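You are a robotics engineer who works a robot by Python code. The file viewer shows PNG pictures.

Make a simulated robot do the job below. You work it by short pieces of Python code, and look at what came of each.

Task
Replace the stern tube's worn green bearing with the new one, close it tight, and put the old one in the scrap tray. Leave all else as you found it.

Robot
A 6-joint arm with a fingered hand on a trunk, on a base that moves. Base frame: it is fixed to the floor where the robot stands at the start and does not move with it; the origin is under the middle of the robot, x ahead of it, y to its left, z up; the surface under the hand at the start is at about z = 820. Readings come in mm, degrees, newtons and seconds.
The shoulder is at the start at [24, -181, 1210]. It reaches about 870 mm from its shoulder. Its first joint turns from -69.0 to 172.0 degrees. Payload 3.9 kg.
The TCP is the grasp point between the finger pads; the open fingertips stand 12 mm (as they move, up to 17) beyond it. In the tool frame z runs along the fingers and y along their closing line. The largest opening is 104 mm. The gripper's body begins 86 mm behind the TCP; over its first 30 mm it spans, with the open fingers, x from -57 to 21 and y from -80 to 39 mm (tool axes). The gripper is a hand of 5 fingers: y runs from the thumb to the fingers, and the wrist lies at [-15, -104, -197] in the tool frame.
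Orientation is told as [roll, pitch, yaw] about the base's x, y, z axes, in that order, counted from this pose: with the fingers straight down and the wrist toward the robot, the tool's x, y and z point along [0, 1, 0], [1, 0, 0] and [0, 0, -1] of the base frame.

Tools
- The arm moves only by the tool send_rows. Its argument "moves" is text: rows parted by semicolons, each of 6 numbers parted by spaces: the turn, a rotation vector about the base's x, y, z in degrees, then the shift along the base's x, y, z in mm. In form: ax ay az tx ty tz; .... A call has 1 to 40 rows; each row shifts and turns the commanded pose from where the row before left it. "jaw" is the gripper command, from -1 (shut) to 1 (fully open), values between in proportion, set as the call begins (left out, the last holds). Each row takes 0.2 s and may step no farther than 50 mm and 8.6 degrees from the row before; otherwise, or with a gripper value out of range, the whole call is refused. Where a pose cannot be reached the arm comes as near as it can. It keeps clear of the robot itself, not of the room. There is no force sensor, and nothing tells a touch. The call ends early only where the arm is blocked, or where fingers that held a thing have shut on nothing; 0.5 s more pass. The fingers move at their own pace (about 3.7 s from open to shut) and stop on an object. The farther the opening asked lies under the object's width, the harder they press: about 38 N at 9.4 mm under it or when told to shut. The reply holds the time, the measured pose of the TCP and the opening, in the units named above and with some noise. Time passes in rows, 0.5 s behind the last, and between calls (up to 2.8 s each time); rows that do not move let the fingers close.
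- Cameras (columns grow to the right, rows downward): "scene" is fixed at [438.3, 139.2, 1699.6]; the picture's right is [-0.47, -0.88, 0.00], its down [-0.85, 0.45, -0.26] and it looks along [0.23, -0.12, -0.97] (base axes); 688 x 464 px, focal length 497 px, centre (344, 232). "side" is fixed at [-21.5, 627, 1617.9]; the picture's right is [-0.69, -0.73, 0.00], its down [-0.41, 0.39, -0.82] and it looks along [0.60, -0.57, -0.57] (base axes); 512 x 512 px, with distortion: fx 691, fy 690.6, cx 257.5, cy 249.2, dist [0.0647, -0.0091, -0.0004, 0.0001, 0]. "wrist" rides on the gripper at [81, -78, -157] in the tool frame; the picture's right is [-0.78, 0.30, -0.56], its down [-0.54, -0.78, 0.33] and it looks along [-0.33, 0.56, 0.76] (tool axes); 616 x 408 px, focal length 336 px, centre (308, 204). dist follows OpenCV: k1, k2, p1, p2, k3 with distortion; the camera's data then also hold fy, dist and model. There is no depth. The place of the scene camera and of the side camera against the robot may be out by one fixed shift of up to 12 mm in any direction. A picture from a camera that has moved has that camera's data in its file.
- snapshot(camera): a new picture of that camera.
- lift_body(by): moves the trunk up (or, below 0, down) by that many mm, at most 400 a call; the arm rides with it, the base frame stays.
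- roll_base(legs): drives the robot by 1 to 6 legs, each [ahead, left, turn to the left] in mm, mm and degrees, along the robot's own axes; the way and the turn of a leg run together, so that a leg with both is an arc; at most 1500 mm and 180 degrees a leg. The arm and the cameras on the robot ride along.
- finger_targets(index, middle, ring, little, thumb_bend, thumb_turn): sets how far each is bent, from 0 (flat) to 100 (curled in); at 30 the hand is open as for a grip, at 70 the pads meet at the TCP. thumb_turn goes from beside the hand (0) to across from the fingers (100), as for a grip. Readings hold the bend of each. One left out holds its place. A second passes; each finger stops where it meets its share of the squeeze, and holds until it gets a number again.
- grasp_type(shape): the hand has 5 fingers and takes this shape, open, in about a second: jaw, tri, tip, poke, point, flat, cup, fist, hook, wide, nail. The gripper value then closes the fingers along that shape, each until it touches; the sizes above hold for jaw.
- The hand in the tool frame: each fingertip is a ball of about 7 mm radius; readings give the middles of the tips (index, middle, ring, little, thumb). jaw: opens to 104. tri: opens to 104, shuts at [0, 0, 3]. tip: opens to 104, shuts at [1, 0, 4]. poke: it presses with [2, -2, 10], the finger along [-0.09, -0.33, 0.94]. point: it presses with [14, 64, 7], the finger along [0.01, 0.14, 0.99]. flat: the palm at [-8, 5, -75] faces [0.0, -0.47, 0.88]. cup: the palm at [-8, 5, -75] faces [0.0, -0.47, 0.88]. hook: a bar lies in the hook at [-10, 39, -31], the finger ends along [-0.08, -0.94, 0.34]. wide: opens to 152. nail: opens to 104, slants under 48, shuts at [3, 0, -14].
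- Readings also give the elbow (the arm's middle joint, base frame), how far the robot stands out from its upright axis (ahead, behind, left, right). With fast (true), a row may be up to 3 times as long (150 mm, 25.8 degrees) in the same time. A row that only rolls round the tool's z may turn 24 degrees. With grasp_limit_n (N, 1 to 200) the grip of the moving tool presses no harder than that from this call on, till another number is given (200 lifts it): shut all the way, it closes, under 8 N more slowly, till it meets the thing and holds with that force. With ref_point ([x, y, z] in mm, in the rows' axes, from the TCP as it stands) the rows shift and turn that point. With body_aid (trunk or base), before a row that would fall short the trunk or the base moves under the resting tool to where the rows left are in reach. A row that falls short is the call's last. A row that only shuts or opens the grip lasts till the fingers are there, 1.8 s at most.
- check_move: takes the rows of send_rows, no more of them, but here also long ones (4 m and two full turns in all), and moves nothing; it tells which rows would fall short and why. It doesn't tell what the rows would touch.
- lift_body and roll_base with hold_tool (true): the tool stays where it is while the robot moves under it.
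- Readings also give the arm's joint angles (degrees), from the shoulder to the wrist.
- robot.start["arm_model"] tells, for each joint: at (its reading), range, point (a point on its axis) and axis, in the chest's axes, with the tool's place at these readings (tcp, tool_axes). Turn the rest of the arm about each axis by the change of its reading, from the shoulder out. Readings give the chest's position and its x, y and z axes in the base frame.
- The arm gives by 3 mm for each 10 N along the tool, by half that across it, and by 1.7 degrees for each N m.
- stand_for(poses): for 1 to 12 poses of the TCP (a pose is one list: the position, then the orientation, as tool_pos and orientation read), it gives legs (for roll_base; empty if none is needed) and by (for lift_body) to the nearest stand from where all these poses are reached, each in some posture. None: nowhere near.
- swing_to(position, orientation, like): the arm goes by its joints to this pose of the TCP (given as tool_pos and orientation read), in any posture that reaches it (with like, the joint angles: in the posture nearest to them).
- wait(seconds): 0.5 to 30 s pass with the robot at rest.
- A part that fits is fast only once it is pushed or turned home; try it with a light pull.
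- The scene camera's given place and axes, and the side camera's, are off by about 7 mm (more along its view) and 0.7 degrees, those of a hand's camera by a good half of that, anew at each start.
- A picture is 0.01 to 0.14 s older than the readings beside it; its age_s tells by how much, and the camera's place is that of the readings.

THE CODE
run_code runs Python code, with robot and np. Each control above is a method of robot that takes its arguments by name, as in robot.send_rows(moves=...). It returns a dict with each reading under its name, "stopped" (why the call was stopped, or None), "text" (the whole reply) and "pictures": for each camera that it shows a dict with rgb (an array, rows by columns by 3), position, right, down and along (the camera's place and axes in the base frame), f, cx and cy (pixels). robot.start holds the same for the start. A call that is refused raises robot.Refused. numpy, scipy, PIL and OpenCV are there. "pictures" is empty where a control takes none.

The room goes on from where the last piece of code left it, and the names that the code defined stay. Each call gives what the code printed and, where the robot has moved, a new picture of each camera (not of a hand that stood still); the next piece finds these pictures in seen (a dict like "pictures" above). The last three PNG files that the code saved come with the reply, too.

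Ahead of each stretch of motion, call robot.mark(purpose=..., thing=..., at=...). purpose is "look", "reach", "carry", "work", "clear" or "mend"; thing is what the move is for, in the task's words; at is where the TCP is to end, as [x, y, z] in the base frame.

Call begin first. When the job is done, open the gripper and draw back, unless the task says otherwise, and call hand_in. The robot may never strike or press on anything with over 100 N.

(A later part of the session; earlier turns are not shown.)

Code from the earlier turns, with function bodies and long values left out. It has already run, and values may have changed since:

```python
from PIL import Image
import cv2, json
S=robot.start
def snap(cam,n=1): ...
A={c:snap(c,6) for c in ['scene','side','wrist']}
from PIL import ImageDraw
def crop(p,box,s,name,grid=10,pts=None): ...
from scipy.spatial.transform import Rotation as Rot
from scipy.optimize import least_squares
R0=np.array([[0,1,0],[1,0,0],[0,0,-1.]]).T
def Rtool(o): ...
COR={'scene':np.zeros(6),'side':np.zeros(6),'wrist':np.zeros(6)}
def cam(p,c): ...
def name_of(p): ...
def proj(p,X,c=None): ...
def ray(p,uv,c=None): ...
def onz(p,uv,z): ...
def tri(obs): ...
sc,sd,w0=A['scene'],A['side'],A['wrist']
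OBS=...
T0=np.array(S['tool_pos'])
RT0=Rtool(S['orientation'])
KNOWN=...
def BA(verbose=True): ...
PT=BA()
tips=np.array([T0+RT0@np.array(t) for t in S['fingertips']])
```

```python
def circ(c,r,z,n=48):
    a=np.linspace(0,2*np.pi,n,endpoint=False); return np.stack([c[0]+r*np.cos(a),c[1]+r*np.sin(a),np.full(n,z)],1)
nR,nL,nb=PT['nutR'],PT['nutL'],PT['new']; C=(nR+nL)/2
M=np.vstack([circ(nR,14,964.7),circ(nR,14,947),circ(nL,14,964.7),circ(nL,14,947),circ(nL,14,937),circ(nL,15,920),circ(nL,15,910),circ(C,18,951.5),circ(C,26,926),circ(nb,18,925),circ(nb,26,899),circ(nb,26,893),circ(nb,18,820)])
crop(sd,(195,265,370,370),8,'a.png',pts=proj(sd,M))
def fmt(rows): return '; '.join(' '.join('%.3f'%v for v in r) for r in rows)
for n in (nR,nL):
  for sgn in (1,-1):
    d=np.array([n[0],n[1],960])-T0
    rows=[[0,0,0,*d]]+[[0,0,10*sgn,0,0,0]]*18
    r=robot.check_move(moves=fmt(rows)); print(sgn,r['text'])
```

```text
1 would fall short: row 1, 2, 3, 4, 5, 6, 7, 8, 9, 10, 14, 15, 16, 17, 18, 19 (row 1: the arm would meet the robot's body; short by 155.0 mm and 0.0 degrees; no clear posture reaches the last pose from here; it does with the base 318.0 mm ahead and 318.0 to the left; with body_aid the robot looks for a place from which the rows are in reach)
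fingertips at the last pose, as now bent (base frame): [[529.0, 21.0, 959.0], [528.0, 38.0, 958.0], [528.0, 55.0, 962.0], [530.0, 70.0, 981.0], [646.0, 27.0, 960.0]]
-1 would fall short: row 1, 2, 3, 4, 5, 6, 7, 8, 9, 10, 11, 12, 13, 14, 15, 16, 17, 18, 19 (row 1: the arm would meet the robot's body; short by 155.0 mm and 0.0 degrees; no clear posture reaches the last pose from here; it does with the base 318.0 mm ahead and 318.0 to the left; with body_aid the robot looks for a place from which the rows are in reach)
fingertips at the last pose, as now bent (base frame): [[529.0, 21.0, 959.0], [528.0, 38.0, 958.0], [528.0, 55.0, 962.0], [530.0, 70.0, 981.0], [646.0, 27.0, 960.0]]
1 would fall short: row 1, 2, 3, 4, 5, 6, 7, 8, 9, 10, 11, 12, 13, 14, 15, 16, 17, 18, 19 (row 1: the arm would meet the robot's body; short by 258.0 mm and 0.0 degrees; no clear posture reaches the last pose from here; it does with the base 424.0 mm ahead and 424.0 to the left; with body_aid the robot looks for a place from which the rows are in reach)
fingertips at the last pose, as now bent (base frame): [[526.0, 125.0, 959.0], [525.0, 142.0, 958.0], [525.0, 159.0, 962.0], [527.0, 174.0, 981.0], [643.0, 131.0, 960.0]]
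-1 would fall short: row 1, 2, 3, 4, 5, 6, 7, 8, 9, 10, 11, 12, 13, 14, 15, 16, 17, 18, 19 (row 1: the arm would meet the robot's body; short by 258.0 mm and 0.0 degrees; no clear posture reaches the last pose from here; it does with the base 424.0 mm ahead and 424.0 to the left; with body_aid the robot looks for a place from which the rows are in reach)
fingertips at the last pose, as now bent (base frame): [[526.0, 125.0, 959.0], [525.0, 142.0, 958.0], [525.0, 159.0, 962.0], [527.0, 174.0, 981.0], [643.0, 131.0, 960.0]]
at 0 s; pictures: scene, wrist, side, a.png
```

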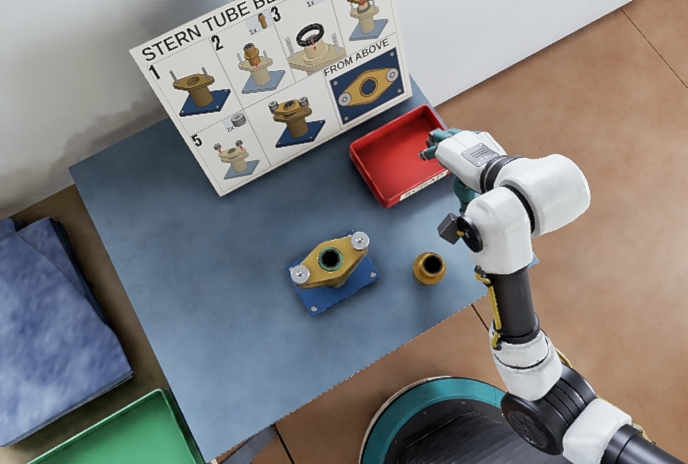

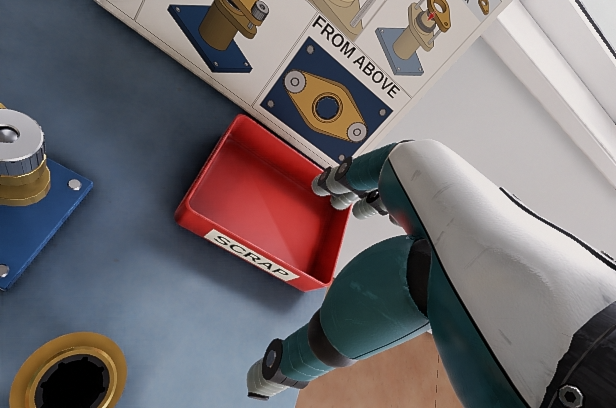

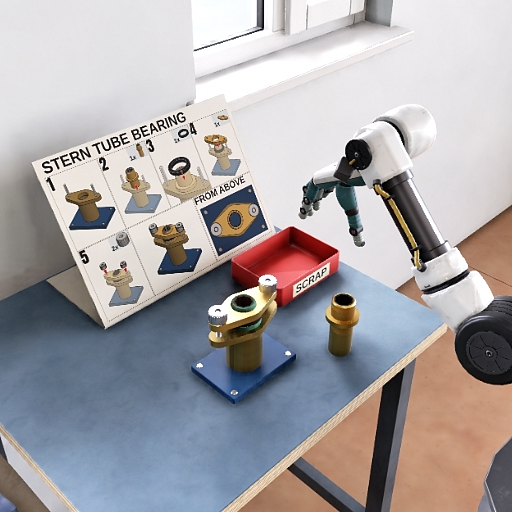

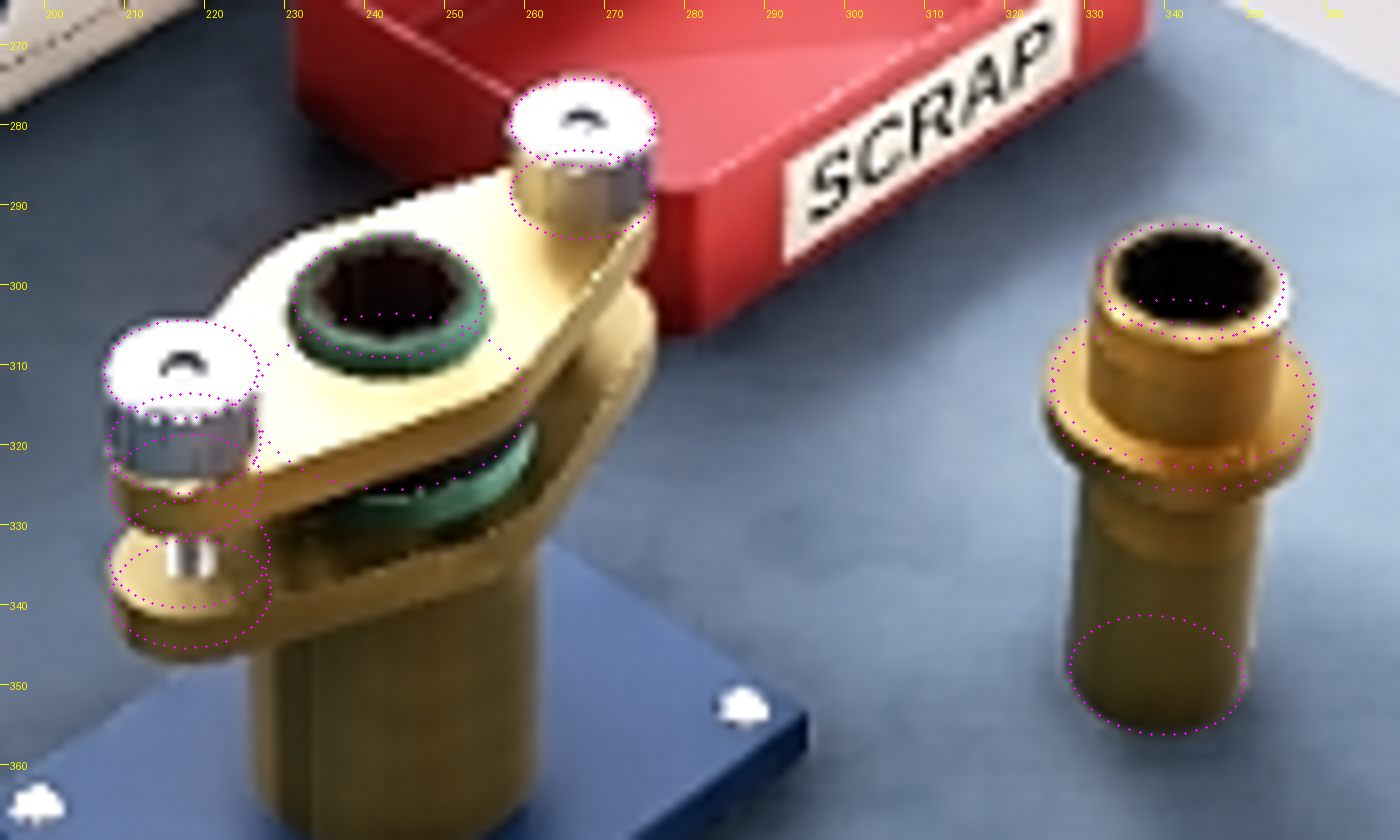

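```python
AM=S['arm_model']; q0=np.array(AM['at']); QR=np.array(AM['range']); AP=np.array(AM['point']); AX=np.array(AM['axis'])
TA=np.array(AM['tool_axes']).T; TC=np.array(AM['tcp']); IDX=[0,1,3,4,5,6]
def rodr(a,t):
    a=a/np.linalg.norm(a);K=np.array([[0,-a[2],a[1]],[a[2],0,-a[0]],[-a[1],a[0],0]]); return np.eye(3)+np.sin(t)*K+(1-np.cos(t))*K@K
def fk(q):
    R=np.eye(3);t=np.zeros(3);ax=[];pt=[]
    for i in IDX:
        ax.append(R@AX[i]);pt.append(R@AP[i]+t)
        Ri=rodr(AX[i],np.radians(q[i]-q0[i])); t=R@(AP[i]-Ri@AP[i])+t; R=R@Ri
    return R@TC+t,R@TA,np.array(ax),np.array(pt)
def ik(P,Rt,q):
    q=q.copy()
    for it in range(40):
        p,R,ax,pt=fk(q); e=np.concatenate([(P-p)/300,cv2.Rodrigues(Rt@R.T)[0].ravel()])
        J=np.vstack([np.cross(ax,p-pt).T/300,ax.T])
        if np.linalg.norm(e)<1e-3: return q,True,np.linalg.svd(J)[1][-1],pt
        dq=J.T@np.linalg.solve(J@J.T+1e-4*np.eye(6),e); dq*=min(1,.3/abs(dq).max()); q[IDX]+=np.degrees(dq)
    return q,False,0,pt
CP=np.array(S['chest position']);CA=np.array(S['chest axes']).T
def tochest(P,yaw,st):
    Rb=rodr(np.array([0,0,1.]),np.radians(st[2])); Rc=Rb@CA; pc=Rb@CP+np.array([st[0],st[1],st[3]])
    return Rc.T@(np.array(P)-pc),Rc.T@Rtool([0,0,yaw])
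def okq(q): return q[1]>-12 and all(QR[i,0]+3<q[i]<QR[i,1]-3 for i in IDX) and q[3]>15
def yawrange(P,st,y0=40):
    y0=y0+st[2]
    qq=q0.copy();qq[1]=20
    qs,ok,s,_=ik(*tochest(P,y0,st),qq)
    if not(ok and okq(qs)): return None
    out=[]
    for sg in(-1,1):
        q=qs;y=y0
        while abs(y-y0)<200:
            q,ok,s,_=ik(*tochest(P,y+5*sg,st),q)
            if not(ok and okq(q) and s>.08):break
            y+=5*sg
        out.append(y)
    return out
print('table front',onz(sc,(207,462),820),onz(sc,(538,258),820),'left back',onz(sc,(68,167),820), 'right',onz(sc,(411,77),820))
for z in (0,200,400,800):print('green',z,onz(sc,(163,390),z),onz(sc,(205,462),z),onz(sc,(22,462),z),'blue',onz(sc,(133,373),z))
print('leg',onz(sd,(400,375),790))
for dz in(0,70,140):
  for st in[(0,150,0),(0,250,0),(0,330,0),(80,150,0),(80,250,0),(80,330,0),(0,0,25),(80,0,25),(80,0,40)]:
    st=(*st,dz)
    print(st,[yawrange(P,st) for P in([586,26,960],[583,131,960],[504,-62,915],[700,-140,920],[520,230,835])])
```

```text
table front [407.36 406.53 820.  ] [ 431.13 -263.36  820.  ] left back [1007.41  424.14  820.  ] right [ 861.5 -249.9  820. ]
green 0 [648.27 693.09   0.  ] [384.61 662.32   0.  ] [ 660.96 1169.9     0.  ] blue [744.99 758.87   0.  ]
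green 200 [623.25 627.79 200.  ] [390.54 600.64 200.  ] [ 634.45 1048.64  200.  ] blue [708.62 685.85 200.  ]
green 400 [598.24 562.49 400.  ] [396.47 538.95 400.  ] [607.95 927.38 400.  ] blue [672.26 612.83 400.  ]
green 800 [548.21 431.9  800.  ] [408.33 415.58 800.  ] [554.95 684.87 800.  ] blue [599.53 466.8  800.  ]
leg [ 413.98 -113.09  790.  ]
(0, 150, 0, 0) [[25, 70], None, [-15, 70], [-70, 40], None]
(0, 250, 0, 0) [[-45, 70], [25, 70], [-85, 80], None, None]
(0, 330, 0, 0) [[-90, 70], [-20, 70], [-85, 75], None, [40, 90]]
(80, 150, 0, 0) [None, None, [-5, 80], [-115, 80], None]
(80, 250, 0, 0) [[-25, 60], None, [-70, 90], [-110, 55], None]
(80, 330, 0, 0) [[-70, 70], [-10, 50], None, None, None]
(0, 0, 25, 0) [[-10, 85], [45, 95], [-35, 110], [-105, 95], None]
(80, 0, 25, 0) [None, None, None, [-60, 100], None]
(80, 0, 40, 0) [None, [20, 105], None, None, [80, 120]]
(0, 150, 0, 70) [[20, 95], None, [-20, 85], None, None]
(0, 250, 0, 70) [[-50, 90], [25, 90], [-100, 85], None, None]
(0, 330, 0, 70) [[-115, 95], [-25, 90], [-105, 85], None, [35, 120]]
(80, 150, 0, 70) [[30, 65], None, [-10, 85], [-105, 75], None]
(80, 250, 0, 70) [[-30, 75], [35, 65], [-90, 95], [-100, 50], None]
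(80, 330, 0, 70) [[-90, 80], [-10, 75], [-90, 95], None, None]
(0, 0, 25, 70) [[-10, 105], [45, 115], [-70, 115], [-95, 85], None]
(80, 0, 25, 70) [[25, 95], None, [5, 125], [-80, 110], None]
(80, 0, 40, 70) [[-40, 135], [20, 120], None, None, [75, 140]]
(0, 150, 0, 140) [[15, 105], None, [-30, 100], None, None]
(0, 250, 0, 140) [[-120, 100], [20, 110], [-125, 105], None, None]
(0, 330, 0, 140) [[-120, 85], [-30, 105], [-155, 95], None, [30, 115]]
(80, 150, 0, 140) [[30, 90], None, [-15, 95], [-95, 60], None]
(80, 250, 0, 140) [[-35, 90], [30, 90], [-110, 100], [-90, 40], None]
(80, 330, 0, 140) [[-110, 90], [-15, 90], [-110, 100], None, [40, 120]]
(0, 0, 25, 140) [[-20, 120], [40, 135], [-85, 125], [-85, 75], None]
(80, 0, 25, 140) [[20, 110], None, [0, 125], [-115, 125], None]
(80, 0, 40, 140) [[-55, 140], [15, 130], None, [55, 135], [70, 180]]
at 0 s; pictures: none, as the robot has not moved
```

```python
import time
t0=time.time()
def okq(q): return q[1]>-14 and all(QR[i,0]+3<q[i]<QR[i,1]-3 for i in IDX) and q[3]>15
def yr(P,st):
    for y0 in (40,10,70,-20):
        r=yawrange(P,st,y0)
        if r and r[1]>r[0]: return r
    return None
res=[]
for dz in(110,):
  for x in(0,40,80):
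    for y in(100,180,260,330):
      for h in(-15,0,15,30):
        st=(x,y,h,dz)
        a=[yr(P,st) for P in([586,26,960],[583,131,960],[504,-62,915],[690,-120,930])]
        if all(a[:2]): res.append((min(r[1]-r[0] for r in a[:2]),st,a))
res.sort(key=lambda r:-r[0])
for r in res[:25]:print(r)
print(time.time()-t0)
print('tray',[onz(sc,uv,862) for uv in[(350,144),(424,104),(384,201)]],onz(sd,(339,250),862))
```

```text
(190, (0, 260, 15, 110), [[-90, 100], [-90, 100], [-85, 115], [-80, 35]])
(190, (0, 330, 15, 110), [[-95, 100], [-90, 100], [45, 110], [-70, 10]])
(185, (0, 100, 30, 110), [[-65, 120], [-70, 115], [90, 140], [-110, 85]])
(185, (40, 330, 15, 110), [[-80, 105], [-80, 105], [70, 120], [-95, 30]])
(185, (80, 260, 15, 110), [[-75, 110], [-80, 105], [85, 130], [-125, 70]])
(180, (0, 180, 30, 110), [[-60, 120], [-65, 120], [100, 145], [-110, 70]])
(180, (40, 100, 30, 110), [[-60, 125], [-65, 115], [100, 150], [-95, 110]])
(180, (40, 260, 15, 110), [[-80, 105], [-80, 100], [70, 120], [-105, 55]])
(150, (0, 330, 0, 110), [[-125, 90], [-40, 110], [-125, 100], None])
(120, (0, 180, 15, 110), [[-90, 100], [-15, 105], [-85, 115], [-85, 55]])
(120, (40, 330, 0, 110), [[-110, 90], [-30, 90], [-110, 95], [-70, 10]])
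(115, (80, 100, 30, 110), [[-60, 130], [0, 115], None, [40, 120]])
(105, (0, 260, 0, 110), [[-125, 100], [10, 115], [-115, 95], [-50, 10]])
(105, (80, 330, 0, 110), [[-100, 85], [-20, 85], [-100, 95], [-95, 35]])
(95, (40, 180, 15, 110), [[-80, 100], [5, 100], [-80, 120], [-110, 70]])
(90, (0, 100, 15, 110), [[-50, 105], [30, 120], [-90, 110], [-85, 65]])
(80, (80, 180, 15, 110), [[-80, 105], [15, 95], [70, 125], [-135, 95]])
(75, (40, 260, 0, 110), [[-105, 90], [15, 90], [-105, 95], [-80, 35]])
(65, (40, 330, -15, 110), [[-25, 85], [40, 105], [-155, 100], None])
(60, (0, 180, 0, 110), [[-5, 110], [55, 115], [-110, 95], [-60, 30]])
(55, (40, 100, 15, 110), [[-15, 100], [45, 100], [-85, 115], [-110, 85]])
(55, (80, 260, 0, 110), [[-55, 85], [25, 80], [-100, 100], [-100, 55]])
(55, (80, 330, 15, 110), [[55, 110], [-75, 110], [85, 130], [-115, 55]])
(50, (40, 180, 30, 110), [[80, 130], [-60, 120], None, [25, 90]])
(45, (0, 330, -15, 110), [[-25, 65], [35, 80], [-130, 75], None])
3.3920798301696777
tray [array([774.84, -61.82, 862.  ]), array([ 779.98, -223.77,  862.  ]), array([648.89, -61.91, 862.  ])] [ 656.2  -232.32  862.  ]
at 0 s; pictures: none, as the robot has not moved
```

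```python
def show(P,st,ys):
    q=q0.copy();q[1]=20
    q,_,_,_=ik(*tochest(P,st[2]+10,st),q)
    for y in np.linspace(st[2]+10,ys[0],8): q,_,_,_=ik(*tochest(P,y,st),q)
    Rb=rodr(np.array([0,0,1.]),np.radians(st[2])); Rc=Rb@CA; pc=Rb@CP+np.array([st[0],st[1],st[3]])
    for y in ys:
        q,ok,s,pt=ik(*tochest(P,y,st),q); print(y,ok,q[IDX].round(0),round(s,2),'elbow',(Rc@pt[2]+pc).round(0))
def virt(st,poses):
    # poses seen from the stand st, carried over to the present stand
    rows=[];p=T0.copy();y=0
    for P,yaw in poses:
        pc,_=tochest(P,yaw,st); Pn=CA@pc+CP; rows.append([0,0,yaw-st[2]-y,*(Pn-p)]);p=Pn;y=yaw-st[2]
    return robot.check_move(moves=fmt(rows))['text'].split('\n')[0]
st=(0,200,20,110)
for P in([586,26,960],[583,131,960]):
    show(P,st,range(-90,121,15))
    print(virt(st,[(P,20)]+[(P,y) for y in range(10,-101,-10)]))
    print(virt(st,[(P,20)]+[(P,y) for y in range(30,141,10)]))
for P in([504,-62,915],[700,-130,930],[500,230,835],[600,250,835],[700,100,835],[470,60,835],[590,-130,835],[700,220,835]):
    print(P,yr(P,st),virt(st,[(P,20)]))
```

```text
-90 True [  36.    4.   75.  -35. -115.   94.] 0.43 elbow [ 284.   85. 1057.]
-75 True [  31.    4.   83.  -35. -109.   81.] 0.46 elbow [ 264.   77. 1042.]
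-60 True [  26.    5.   90.  -32. -103.   68.] 0.47 elbow [ 245.   64. 1029.]
-45 True [ 22.   8.  97. -26. -98.  56.] 0.45 elbow [ 229.   44. 1020.]
-30 True [ 19.  11. 102. -16. -93.  45.] 0.41 elbow [ 218.   18. 1015.]
-15 True [ 16.  17. 107.  -5. -89.  35.] 0.37 elbow [ 210.  -16. 1017.]
0 True [ 13.  23. 109.   9. -84.  25.] 0.34 elbow [ 207.  -56. 1025.]
15 True [ 11.  30. 110.  24. -80.  15.] 0.32 elbow [ 209.  -93. 1041.]
30 True [ 11.  36. 109.  38. -76.   2.] 0.31 elbow [ 216. -122. 1060.]
45 True [ 13.  40. 105.  52. -75. -14.] 0.3 elbow [ 228. -137. 1076.]
60 True [ 17.  41. 100.  63. -80. -31.] 0.31 elbow [ 246. -136. 1086.]
75 True [ 23.  40.  93.  69. -88. -48.] 0.31 elbow [ 267. -122. 1092.]
90 True [ 30.  37.  85.  71. -98. -64.] 0.3 elbow [ 291. -100. 1098.]
105 True [  37.   33.   76.   69. -109.  -79.] 0.27 elbow [ 315.  -72. 1106.]
120 True [  43.   29.   67.   63. -118.  -95.] 0.23 elbow [ 338.  -43. 1119.]
would fall short: row 13 (row 13: joint 5 at its end (1 is at the shoulder); short by 1.0 mm and 10.0 degrees; the last pose is in reach with the trunk moved by 50.0 mm; with body_aid the robot looks for a place from which the rows are in reach)
would fall short: row 11, 12, 13 (row 11: joint 5 at its end (1 is at the shoulder); short by 1.0 mm and 5.0 degrees; the last pose is in reach with the trunk moved by -50.0 mm; with body_aid the robot looks for a place from which the rows are in reach)
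-90 True [  41.   -8.   65.  -44. -115.  101.] 0.38 elbow [ 281.  160. 1080.]
-75 True [  36.   -9.   73.  -47. -108.   86.] 0.42 elbow [ 259.  157. 1062.]
-60 True [  32.   -9.   81.  -46. -101.   71.] 0.47 elbow [ 239.  152. 1047.]
-45 True [ 28.  -9.  88. -42. -95.  57.] 0.49 elbow [ 222.  142. 1035.]
-30 True [ 25.  -7.  95. -35. -90.  43.] 0.47 elbow [ 211.  128. 1025.]
-15 True [ 22.  -4. 100. -24. -87.  29.] 0.44 elbow [ 206.  108. 1018.]
0 True [ 21.   0. 104. -12. -86.  17.] 0.42 elbow [ 207.   81. 1013.]
15 True [ 20.   6. 106.   2. -86.   6.] 0.4 elbow [ 213.   50. 1013.]
30 True [ 20.  12. 107.  17. -86.  -5.] 0.39 elbow [ 224.   18. 1018.]
45 True [ 21.  17. 105.  31. -87. -17.] 0.38 elbow [ 239.   -8. 1028.]
60 True [ 24.  20. 101.  43. -90. -30.] 0.39 elbow [ 256.  -22. 1041.]
75 True [ 28.  22.  95.  52. -95. -44.] 0.39 elbow [ 276.  -23. 1055.]
90 True [  33.   21.   88.   57. -102.  -58.] 0.36 elbow [ 298.  -13. 1069.]
105 True [  39.   20.   80.   57. -110.  -73.] 0.32 elbow [ 319.    4. 1085.]
120 True [  45.   17.   70.   54. -118.  -88.] 0.27 elbow [ 338.   27. 1103.]
would fall short: row 13 (row 13: joint 5 at its end (1 is at the shoulder); short by 1.0 mm and 9.0 degrees; the last pose is in reach with the trunk moved by 50.0 mm; with body_aid the robot looks for a place from which the rows are in reach)
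would fall short: row 11, 12, 13 (row 11: joint 5 at its end (1 is at the shoulder); short by 1.0 mm and 5.0 degrees; the last pose is in reach with the trunk moved by 50.0 mm; with body_aid the robot looks for a place from which the rows are in reach)
[504, -62, 915] [60, 120] every row is in reach
[700, -130, 930] [-90, 45] every row is in reach
[500, 230, 835] [25, 135] would fall short: row 1 (row 1: the arm would meet the robot's body; short by 279.0 mm and 0.0 degrees; the last pose is in reach with the trunk moved by -200.0 mm; with body_aid the robot looks for a place from which the rows are in reach)
[600, 250, 835] [-5, 105] would fall short: row 1 (row 1: the arm would meet the robot's body; short by 182.0 mm and 0.0 degrees; another posture of the arm reaches the last pose; with body_aid the robot looks for a place from which the rows are in reach)
[700, 100, 835] [-55, 60] every row is in reach
[470, 60, 835] [-100, 125] every row is in reach
[590, -130, 835] [-125, 80] every row is in reach
[700, 220, 835] [-30, 50] every row is in reach
at 0 s; pictures: scene, wrist, side
```

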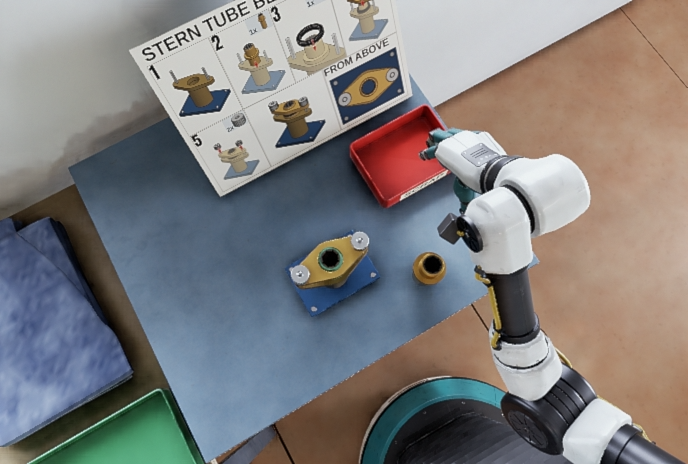

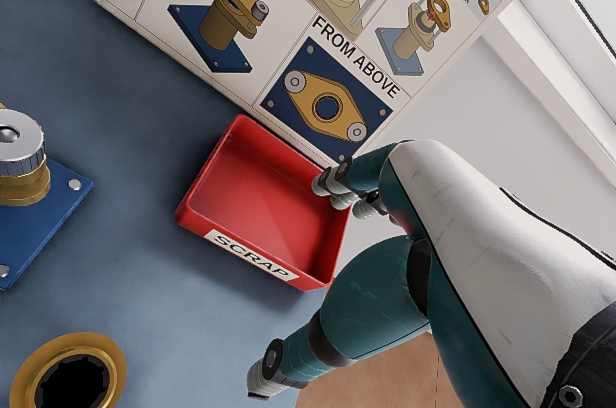

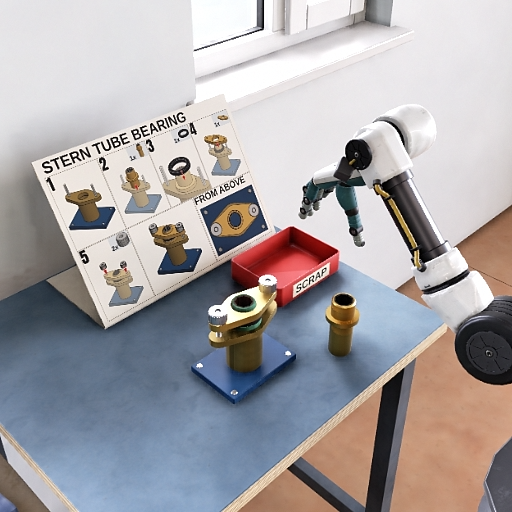

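```python
def track(seq,q=None):
    q=q0.copy() if q is None else q
    prev=None
    for P,yaw,st in seq:
        cur=np.array([*P,yaw,*st],float)
        smin=9
        for a in (np.linspace(0,1,12) if prev is not None else [1]):
            c=cur if prev is None else prev+(cur-prev)*a
            q,ok,s,pt=ik(*tochest(c[:3],c[3],c[4:]),q); smin=min(smin,s)
        print(P,yaw,st,ok,q[IDX].round(0),round(smin,2)); prev=cur
for st in[(-10,200,20,110),(-20,220,17,100)]:
  track([(T0,0,(0,0,0,0)),(T0,0,(*st[:3],0)),(T0,0,st),([586,26,1000],-80,st),([586,26,966],-80,st),([586,26,966],100,st),([586,26,1000],100,st),([583,131,966],-80,st),([583,131,966],100,st),([585,79,945],0,st),([585,79,1060],0,st),([504,-62,1060],0,st),([504,-62,920],0,st),([710,-140,925],0,st),([590,-150,835],0,st),([470,60,835],0,st),([720,60,835],0,st),([470,160,835],20,st)])
```

```text
[ 595.  -129.1  992.3] 0 (0, 0, 0, 0) True [ 45. -17.  94. -17. -99.  -1.] 0.45
[ 595.  -129.1  992.3] 0 (-10, 200, 20, 0) False [ 14.  67. 111.  54. -79.  36.] 0
[ 595.  -129.1  992.3] 0 (-10, 200, 20, 110) True [-33.  98. 105.  40. -31.  74.] 0
[586, 26, 1000] -80 (-10, 200, 20, 110) True [-57. 171. 100. 112. -46. 153.] 0.12
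[586, 26, 966] -80 (-10, 200, 20, 110) True [-62. 171.  98. 110. -44. 156.] 0.22
[586, 26, 966] 100 (-10, 200, 20, 110) True [-69. 138.  68.  24.  56.  44.] 0
[586, 26, 1000] 100 (-10, 200, 20, 110) True [-64. 136.  71.  19.  57.  48.] 0.27
[583, 131, 966] -80 (-10, 200, 20, 110) True [-68. 177.  68. 313.  57. -51.] 0.08
[583, 131, 966] 100 (-10, 200, 20, 110) True [-68. 150.  76.  36.  48.  44.] 0.11
[585, 79, 945] 0 (-10, 200, 20, 110) True [-61. 168.  98. 207.  22. -21.] 0.12
[585, 79, 1060] 0 (-10, 200, 20, 110) True [-41. 157. 100. 254.  16. -81.] 0.07
[504, -62, 1060] 0 (-10, 200, 20, 110) False [ -21.  115.  112.  247.   37. -114.] 0
[504, -62, 920] 0 (-10, 200, 20, 110) True [-52. 129. 112. 194.  32. -47.] 0
[710, -140, 925] 0 (-10, 200, 20, 110) True [-76. 140.  66. 116.   7.  44.] 0.06
[590, -150, 835] 0 (-10, 200, 20, 110) True [-80. 138.  82. 155.  23.   2.] 0.06
[470, 60, 835] 0 (-10, 200, 20, 110) True [-79. 172. 110. 191.  49.   2.] 0.2
[720, 60, 835] 0 (-10, 200, 20, 110) False [-95. 168.  41. 193.  -5.  -6.] 0
[470, 160, 835] 20 (-10, 200, 20, 110) True [-79. 186. 108. 184.  47.   2.] 0
[ 595.  -129.1  992.3] 0 (0, 0, 0, 0) True [ 45. -17.  94. -17. -99.  -1.] 0.45
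[ 595.  -129.1  992.3] 0 (-20, 220, 17, 0) True [ 16.  66. 105.  51. -76.  30.] 0.12
[ 595.  -129.1  992.3] 0 (-20, 220, 17, 100) True [ 10.  56.  99.  41. -68.  26.] 0.12
[586, 26, 1000] -80 (-20, 220, 17, 100) True [  40.    4.   77.  -37. -112.   80.] 0.21
[586, 26, 966] -80 (-20, 220, 17, 100) True [  38.    4.   74.  -36. -109.   83.] 0.42
[586, 26, 966] 100 (-20, 220, 17, 100) True [  44.   30.   68.   63. -110.  -80.] 0.24
[586, 26, 1000] 100 (-20, 220, 17, 100) True [  46.   31.   71.   66. -113.  -76.] 0.24
[583, 131, 966] -80 (-20, 220, 17, 100) True [  42.   -9.   66.  -46. -108.   89.] 0.25
[583, 131, 966] 100 (-20, 220, 17, 100) True [  45.   18.   73.   54. -109.  -73.] 0.3
[585, 79, 945] 0 (-20, 220, 17, 100) True [ 22.  10. 101.  -0. -84.  17.] 0.3
[585, 79, 1060] 0 (-20, 220, 17, 100) True [  33.   12.  108.    2. -102.   15.] 0.35
[504, -62, 1060] 0 (-20, 220, 17, 100) False [ -0.  68. 130.  49. -78.  50.] 0
[504, -62, 920] 0 (-20, 220, 17, 100) True [-11.  50. 116.  24. -64.  41.] 0
[710, -140, 925] 0 (-20, 220, 17, 100) True [ 45.  33.  50.  27. -59.  -5.] 0.2
[590, -150, 835] 0 (-20, 220, 17, 100) True [  9.  40.  78.  33. -51.  12.] 0.2
[470, 60, 835] 0 (-20, 220, 17, 100) True [ -4.   9. 110.  -4. -68.  21.] 0.31
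[720, 60, 835] 0 (-20, 220, 17, 100) True [ 47.  11.  37.   1. -45.  12.] 0.18
[470, 160, 835] 20 (-20, 220, 17, 100) True [  2.  -5. 107.  -2. -69.  -5.] 0.18
at 0 s; pictures: none, as the robot has not moved
```

```python
def score(st,seq):
    q=q0.copy();q[1]=10;prev=None;smin=9;qs=[]
    for P,yaw in seq:
        cur=np.array([*P,yaw],float)
        for a in (np.linspace(0,1,7)[1:] if prev is not None else [1]):
            c=cur if prev is None else prev+(cur-prev)*a
            q,ok,s,pt=ik(*tochest(c[:3],c[3],st),q); smin=min(smin,s);qs.append(q)
            if not ok: return None
        prev=cur
    qs=np.array(qs); return round(smin,3),qs[:,1].min().round(),qs[:,3].min().round(),qs[:,5].min().round()
res=[]
for dz in(70,110):
 for x in(-100,-70,-40,-10):
  for y in(170,210,250,290):
   for h in(6,10,14,18,22):
    st=(x,y,h,dz)
    seq=[([586,26,966],10),([586,26,975],-85),([586,26,966],10),([586,26,975],95),([583,131,975],95),([583,131,966],10),([583,131,975],-85),([585,79,945],0),([585,79,1060],0),([504,-62,1040],0),([504,-62,920],0),([690,-120,930],0),([560,-140,835],0),([470,60,835],0)]
    r=score(st,seq)
    if r and r[1]>-15: res.append((r,st))
res.sort(key=lambda r:-r[0][0])
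for r in res[:25]:print(r)
```

```text
((np.float64(0.179), np.float64(-10.0), np.float64(40.0), np.float64(-109.0)), (-70, 170, 18, 70))
((np.float64(0.174), np.float64(-10.0), np.float64(35.0), np.float64(-105.0)), (-70, 170, 18, 110))
((np.float64(0.17), np.float64(-12.0), np.float64(49.0), np.float64(-107.0)), (-40, 210, 14, 110))
((np.float64(0.166), np.float64(-12.0), np.float64(41.0), np.float64(-111.0)), (-40, 250, 10, 70))
((np.float64(0.165), np.float64(-14.0), np.float64(32.0), np.float64(-107.0)), (-70, 170, 14, 70))
((np.float64(0.148), np.float64(-14.0), np.float64(44.0), np.float64(-115.0)), (-10, 290, 6, 70))
((np.float64(0.144), np.float64(-12.0), np.float64(49.0), np.float64(-109.0)), (-40, 170, 18, 110))
((np.float64(0.138), np.float64(-12.0), np.float64(54.0), np.float64(-111.0)), (-40, 210, 14, 70))
((np.float64(0.133), np.float64(-11.0), np.float64(36.0), np.float64(-107.0)), (-70, 210, 14, 70))
((np.float64(0.127), np.float64(-14.0), np.float64(26.0), np.float64(-102.0)), (-70, 170, 14, 110))
((np.float64(0.127), np.float64(-14.0), np.float64(52.0), np.float64(-110.0)), (-10, 250, 10, 110))
((np.float64(0.126), np.float64(-6.0), np.float64(35.0), np.float64(-105.0)), (-70, 210, 18, 110))
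((np.float64(0.122), np.float64(-4.0), np.float64(31.0), np.float64(-107.0)), (-100, 170, 22, 70))
((np.float64(0.122), np.float64(-13.0), np.float64(34.0), np.float64(-110.0)), (-10, 290, 6, 110))
((np.float64(0.108), np.float64(-12.0), np.float64(53.0), np.float64(-113.0)), (-40, 170, 18, 70))
((np.float64(0.1), np.float64(-12.0), np.float64(31.0), np.float64(-106.0)), (-40, 250, 10, 110))
((np.float64(0.095), np.float64(-6.0), np.float64(44.0), np.float64(-109.0)), (-70, 210, 18, 70))
((np.float64(0.094), np.float64(-6.0), np.float64(43.0), np.float64(-108.0)), (-70, 170, 22, 110))
((np.float64(0.081), np.float64(-14.0), np.float64(58.0), np.float64(-114.0)), (-10, 250, 10, 70))
((np.float64(0.079), np.float64(-14.0), np.float64(61.0), np.float64(-109.0)), (-10, 210, 14, 110))
((np.float64(0.075), np.float64(-8.0), np.float64(41.0), np.float64(-107.0)), (-40, 250, 14, 110))
((np.float64(0.065), np.float64(-8.0), np.float64(26.0), np.float64(-111.0)), (-40, 290, 10, 70))
((np.float64(0.05), np.float64(-14.0), np.float64(60.0), np.float64(-112.0)), (-10, 170, 18, 110))
((np.float64(0.045), np.float64(-9.0), np.float64(19.0), np.float64(-104.0)), (-100, 170, 18, 70))
((np.float64(0.035), np.float64(-4.0), np.float64(20.0), np.float64(-102.0)), (-100, 170, 22, 110))
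at 0 s; pictures: none, as the robot has not moved
```

```python
robot.mark(purpose='reach',thing='right knurled nut of the stern tube',at=[586,26,966])
r=robot.lift_body(by=90); print(r['text'])
r=robot.roll_base(legs=[[-33,200,16]],hold_tool=True); print(r['text'])
```

```text
t: 1.7
tool_pos: [596.7, -130.0, 1079.3]
orientation: [0.0, 0.0, 0.0]
grip_width: 103.9
shape: jaw
bend: [30.0, 30.0, 30.0, 30.0, 30.0, 97.0]
fingertips: [[6.5, 57.9, 2.9], [-11.3, 59.3, 4.0], [-27.8, 59.4, 0.3], [-42.7, 56.8, -19.1], [0.3, -59.3, 2.7]]
joint angles: [43.5, -16.2, 0.0, 90.6, -16.3, -96.5, -0.3]
elbow: [250.2, -88.8, 1088.1]
trunk travel left (down, up): [-405.0, 52.0]
robot x, y, heading: [1.7, 0.4, -0.2]
stands out: [673.0, 284.0, 284.0, 284.0]
chest position: [-26.2, -2.3, 1303.6]
chest axes: [[1.0, 0.0, -0.0097], [0.0, 1.0, 0.0014], [0.0097, -0.0014, 1.0]]
t: 6.5
tool_pos: [596.5, -130.7, 1081.3]
orientation: [0.1, 0.1, 0.1]
grip_width: 103.9
shape: jaw
bend: [30.0, 30.0, 30.0, 30.0, 30.0, 97.0]
fingertips: [[6.5, 57.9, 2.9], [-11.3, 59.3, 4.0], [-27.8, 59.4, 0.3], [-42.7, 56.8, -19.1], [0.3, -59.3, 2.7]]
joint angles: [36.0, 40.2, 0.0, 90.4, 30.7, -89.8, 13.0]
elbow: [225.2, -137.7, 1115.9]
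trunk travel left (down, up): [-405.0, 52.0]
robot x, y, heading: [-56.8, 194.6, 16.0]
stands out: [616.0, 303.0, 297.0, 558.0]
chest position: [-84.3, 181.2, 1303.3]
chest axes: [[0.9616, 0.2744, -0.0094], [-0.2743, 0.9616, 0.0039], [0.0101, -0.0012, 0.9999]]
at 6 s; pictures: scene, wrist, side
```

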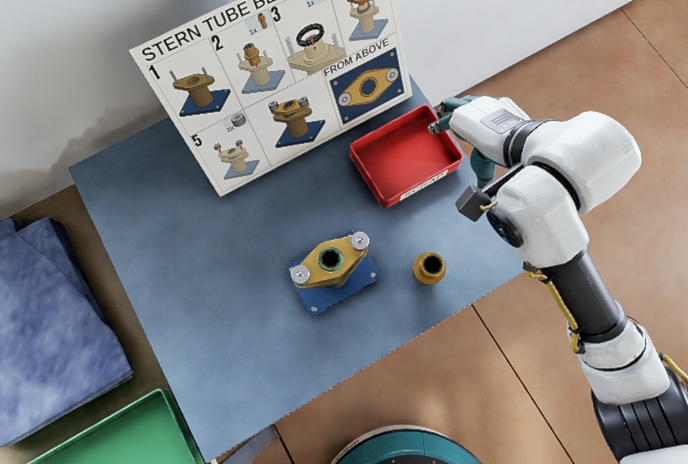

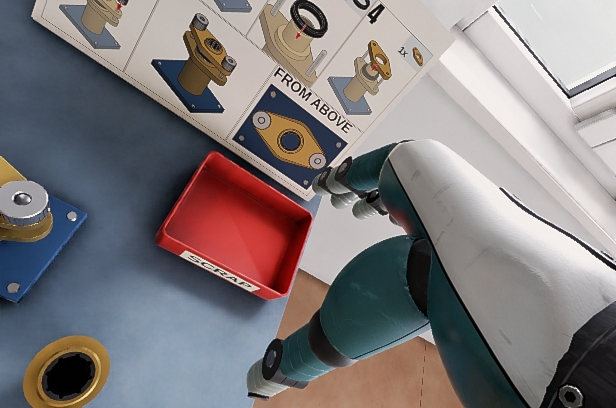

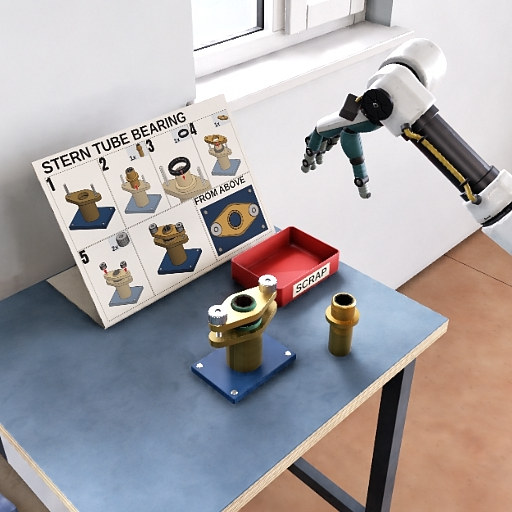

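```python
LAST=r
def snap(camn,n=4):
    ps=[robot.snapshot(camera=camn) for i in range(n)]
    pp=[x['pictures'][camn] for x in ps]
    p=dict(pp[-1]); p['rgb']=np.clip(np.mean([x['rgb'] for x in pp],0)+.5,0,255).astype(np.uint8)
    for k in('position','right','down','along'): p[k]=np.mean([x[k] for x in pp],0)
    p['sd']=np.std([x['position'] for x in pp],0)
    return p
w1=snap('wrist',6); print(w1['position'],w1['sd'],robot.snapshot(camera='wrist').keys())
s1=snap('side');c1=snap('scene')
crop(w1,(0,150,130,310),7,'a.png',pts=proj(w1,np.array(list(PT.values()))))
crop(w1,(10,320,130,408),8,'b.png',pts=proj(w1,np.vstack([circ(nb,18,925),[nb],circ(nb,27,899)])))
crop(w1,(150,60,370,310),5,'c.png',pts=proj(w1,np.array(list(PT.values()))))
```

```text
[ 518.7  -50.2 1238.2] [0. 0. 0.] dict_keys(['stopped', 'text', 'taken', 'pictures'])
at 6 s; pictures: a.png, b.png, c.png
```

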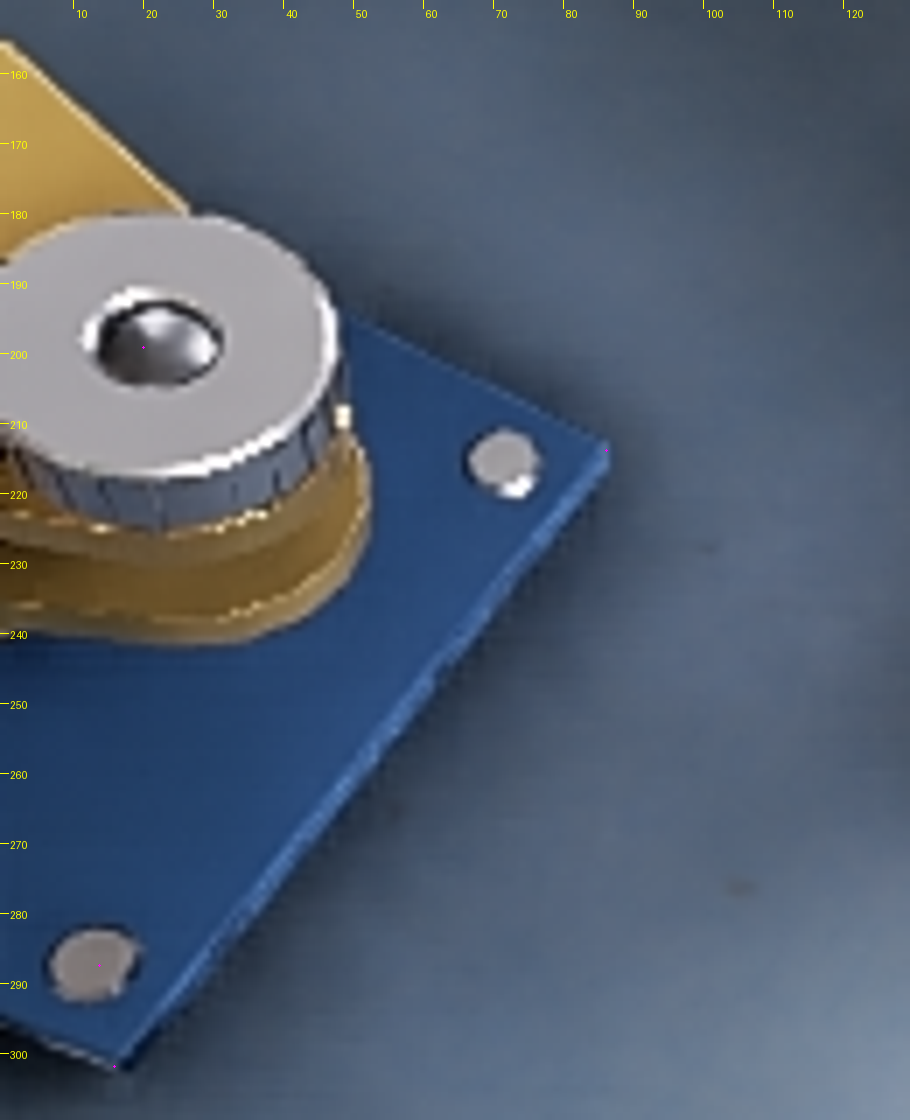

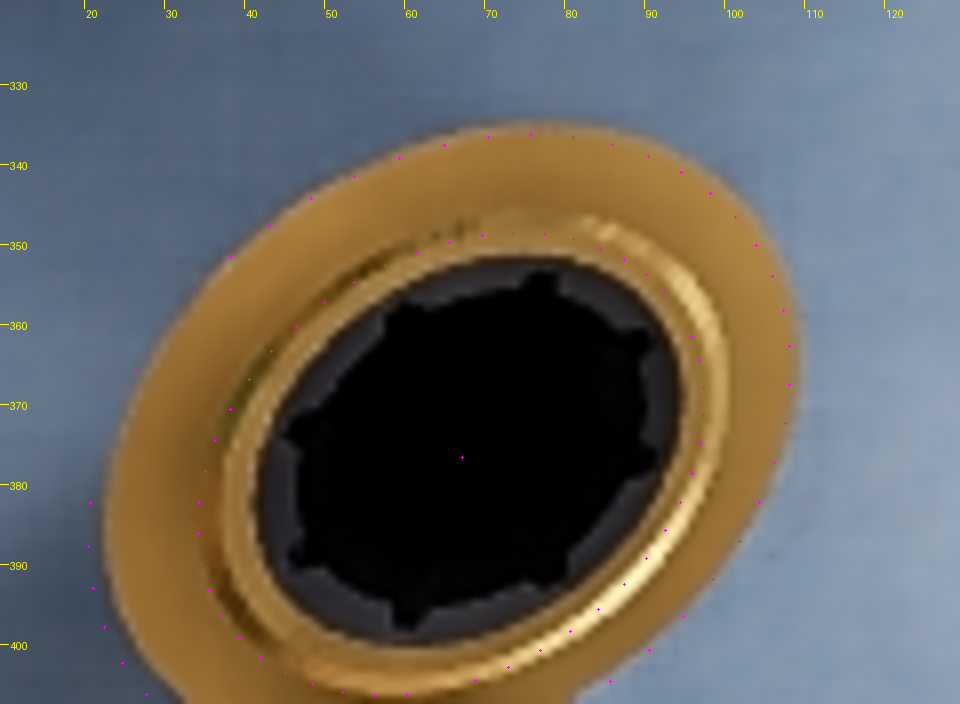

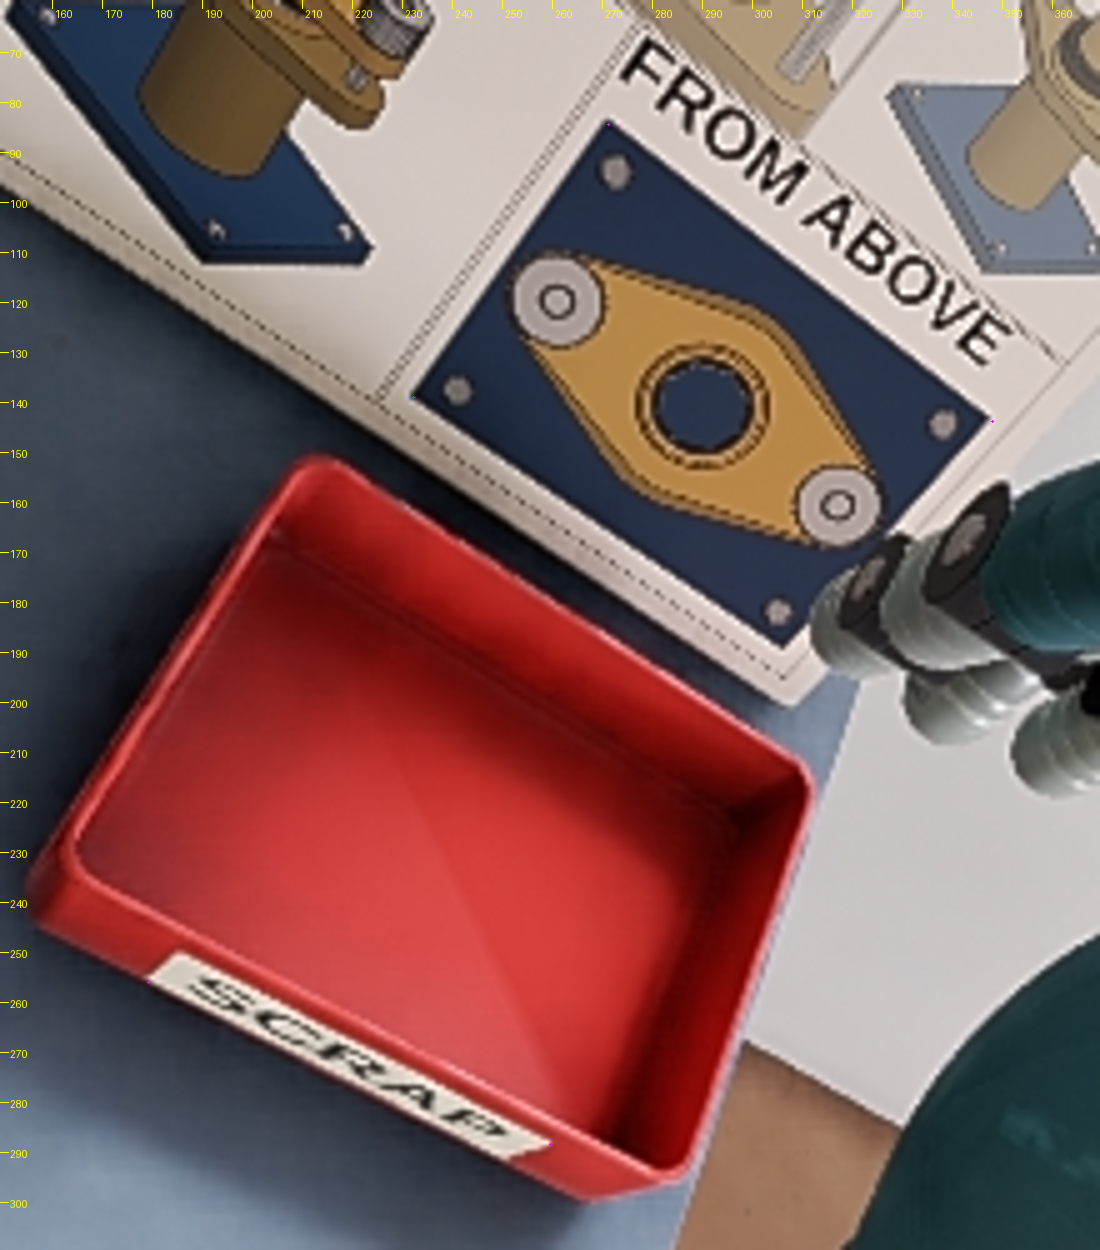

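```python
OBS['nutR'].append((w1,(20.8,197.8)));OBS['sNR'].append((w1,(12.7,287.3)));OBS['cNR'].append((w1,(15.8,301.3)));OBS['cFR'].append((w1,(86,212.7)))
OBS['new'].append((w1,(68.7,375.3)));OBS['lab_bl'].append((w1,(178.5,255.3)));OBS['lab_tr'].append((w1,(259.8,287.8)))
OBS['cardTR'].append((w1,(347.6,143.4)));OBS['cardTL'].append((w1,(271.1,83.4)));OBS['cardBL'].append((w1,(231.7,138.7)))
OBS['sFR']=[(w0,(73.5,183)),(w1,(71.3,214.7))]
CMD=np.array([*LAST['tool_pos'],LAST['orientation'][2]])
def jw(w): return float(np.clip(w/52-1,-1,1))
def brief(r):
    print('t',r['t'],'pos',r['tool_pos'],'ori',r['orientation'],'w',r['grip_width'],'cmd',CMD,'stopped',r['stopped'])
def send(rows,**k):
    global LAST
    r=robot.send_rows(moves=fmt(rows),**k); LAST=r; return r
def mkrows(wps,step=35,astep=8.3,ease=True):
    rows=[];c=CMD.copy()
    for w in wps:
        st_=w[4] if len(w)>4 else step
        w=np.array(w[:4],float); d=w-c
        n=max(1,int(np.ceil(max(np.linalg.norm(d[:3])/st_,abs(d[3])/astep))))
        rows+=[[0,0,d[3]/n,*(d[:3]/n)]]*n; c=w
    return rows,c
def go(*wps,w=None,step=35,astep=8.3,quiet=False,**k):
    global CMD
    rows,c=mkrows(wps,step,astep)
    if w is not None:k['jaw']=jw(w)
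    for i in range(0,len(rows),40):
        r=send(rows[i:i+40],**k)
        if r['stopped']: print(r['text']); raise RuntimeError('stopped')
    CMD=c
    if not quiet: brief(r)
    return r
def chk(*wps):
    c=CMD.copy();rows=[]
    for w in wps:
        w=np.array(w[:4],float);d=w-c;rows.append([0,0,d[3],*d[:3]]);c=w
    print(robot.check_move(moves=fmt(rows))['text'].split('\n')[0])
def tipsB(r=None):
    r=r or LAST
    return np.array(r['tool_pos'])+np.array(r['fingertips'])@Rtool(r['orientation']).T
chk([590,-30,1040,-25],[586.3,26.3,1005,-80],[586.3,26.3,966,-80],[586.3,26.3,966,10],[586.3,26.3,985,100],[583,131,985,100],[583,131,966,10],[583,131,966,-80])
r=robot.grasp_type(shape='tri');print(r['text'])
r=go([590,-30,1040,-25],w=48);print(r['text'])
w2=snap('wrist');s2=snap('side');c2=snap('scene')
crop(w2,(0,0,616,408),2.3,'a.png',grid=50,pts=proj(w2,np.array(list(PT.values()))))
```

```text
every row is in reach
t: 7.4
tool_pos: [596.0, -130.3, 1081.8]
orientation: [0.1, 0.0, 0.1]
grip_width: 102.2
shape: tri
bend: [31.0, 30.0, 93.0, 92.0, 30.0, 97.0]
fingertips: [[7.8, 57.2, 2.7], [-9.1, 59.3, 4.1], [-25.2, -6.9, -51.5], [-37.1, -9.4, -55.8], [0.3, -59.3, 2.7]]
joint angles: [35.9, 40.1, 0.0, 90.5, 30.7, -89.9, 13.1]
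elbow: [220.4, -136.2, 1112.1]
trunk travel left (down, up): [-405.0, 52.0]
robot x, y, heading: [-56.7, 194.5, 16.0]
stands out: [616.0, 303.0, 297.0, 558.0]
chest position: [-84.7, 181.3, 1303.3]
chest axes: [[0.9616, 0.2743, -0.0092], [-0.2743, 0.9616, 0.0037], [0.0098, -0.001, 1.0]]
t 8.7 pos [589.0, -30.2, 1040.8] ori [0.2, 0.2, -24.7] w 40.8 cmd [ 590.  -30. 1040.  -25.] stopped None
t: 8.7
tool_pos: [589.0, -30.2, 1040.8]
orientation: [0.2, 0.2, -24.7]
grip_width: 40.8
shape: tri
bend: [56.0, 55.0, 96.0, 97.0, 56.0, 100.0]
fingertips: [[8.1, 25.5, 4.1], [-9.0, 26.4, 2.4], [-24.5, -6.6, -56.0], [-35.7, -7.7, -62.9], [1.4, -23.5, 1.9]]
joint angles: [37.1, 15.4, 0.0, 89.8, -7.7, -96.1, 31.9]
elbow: [233.1, -2.7, 1065.9]
joints allow a turn about the tool's z of: [90.0, -120.0]
trunk travel left (down, up): [-405.0, 52.0]
robot x, y, heading: [-56.8, 194.5, 16.0]
stands out: [615.0, 303.0, 297.0, 455.0]
chest position: [-84.7, 182.6, 1302.0]
chest axes: [[0.9616, 0.2742, -0.0096], [-0.2742, 0.9617, 0.0022], [0.0099, 0.0005, 1.0]]
at 9 s; pictures: scene, wrist, side, a.png
```

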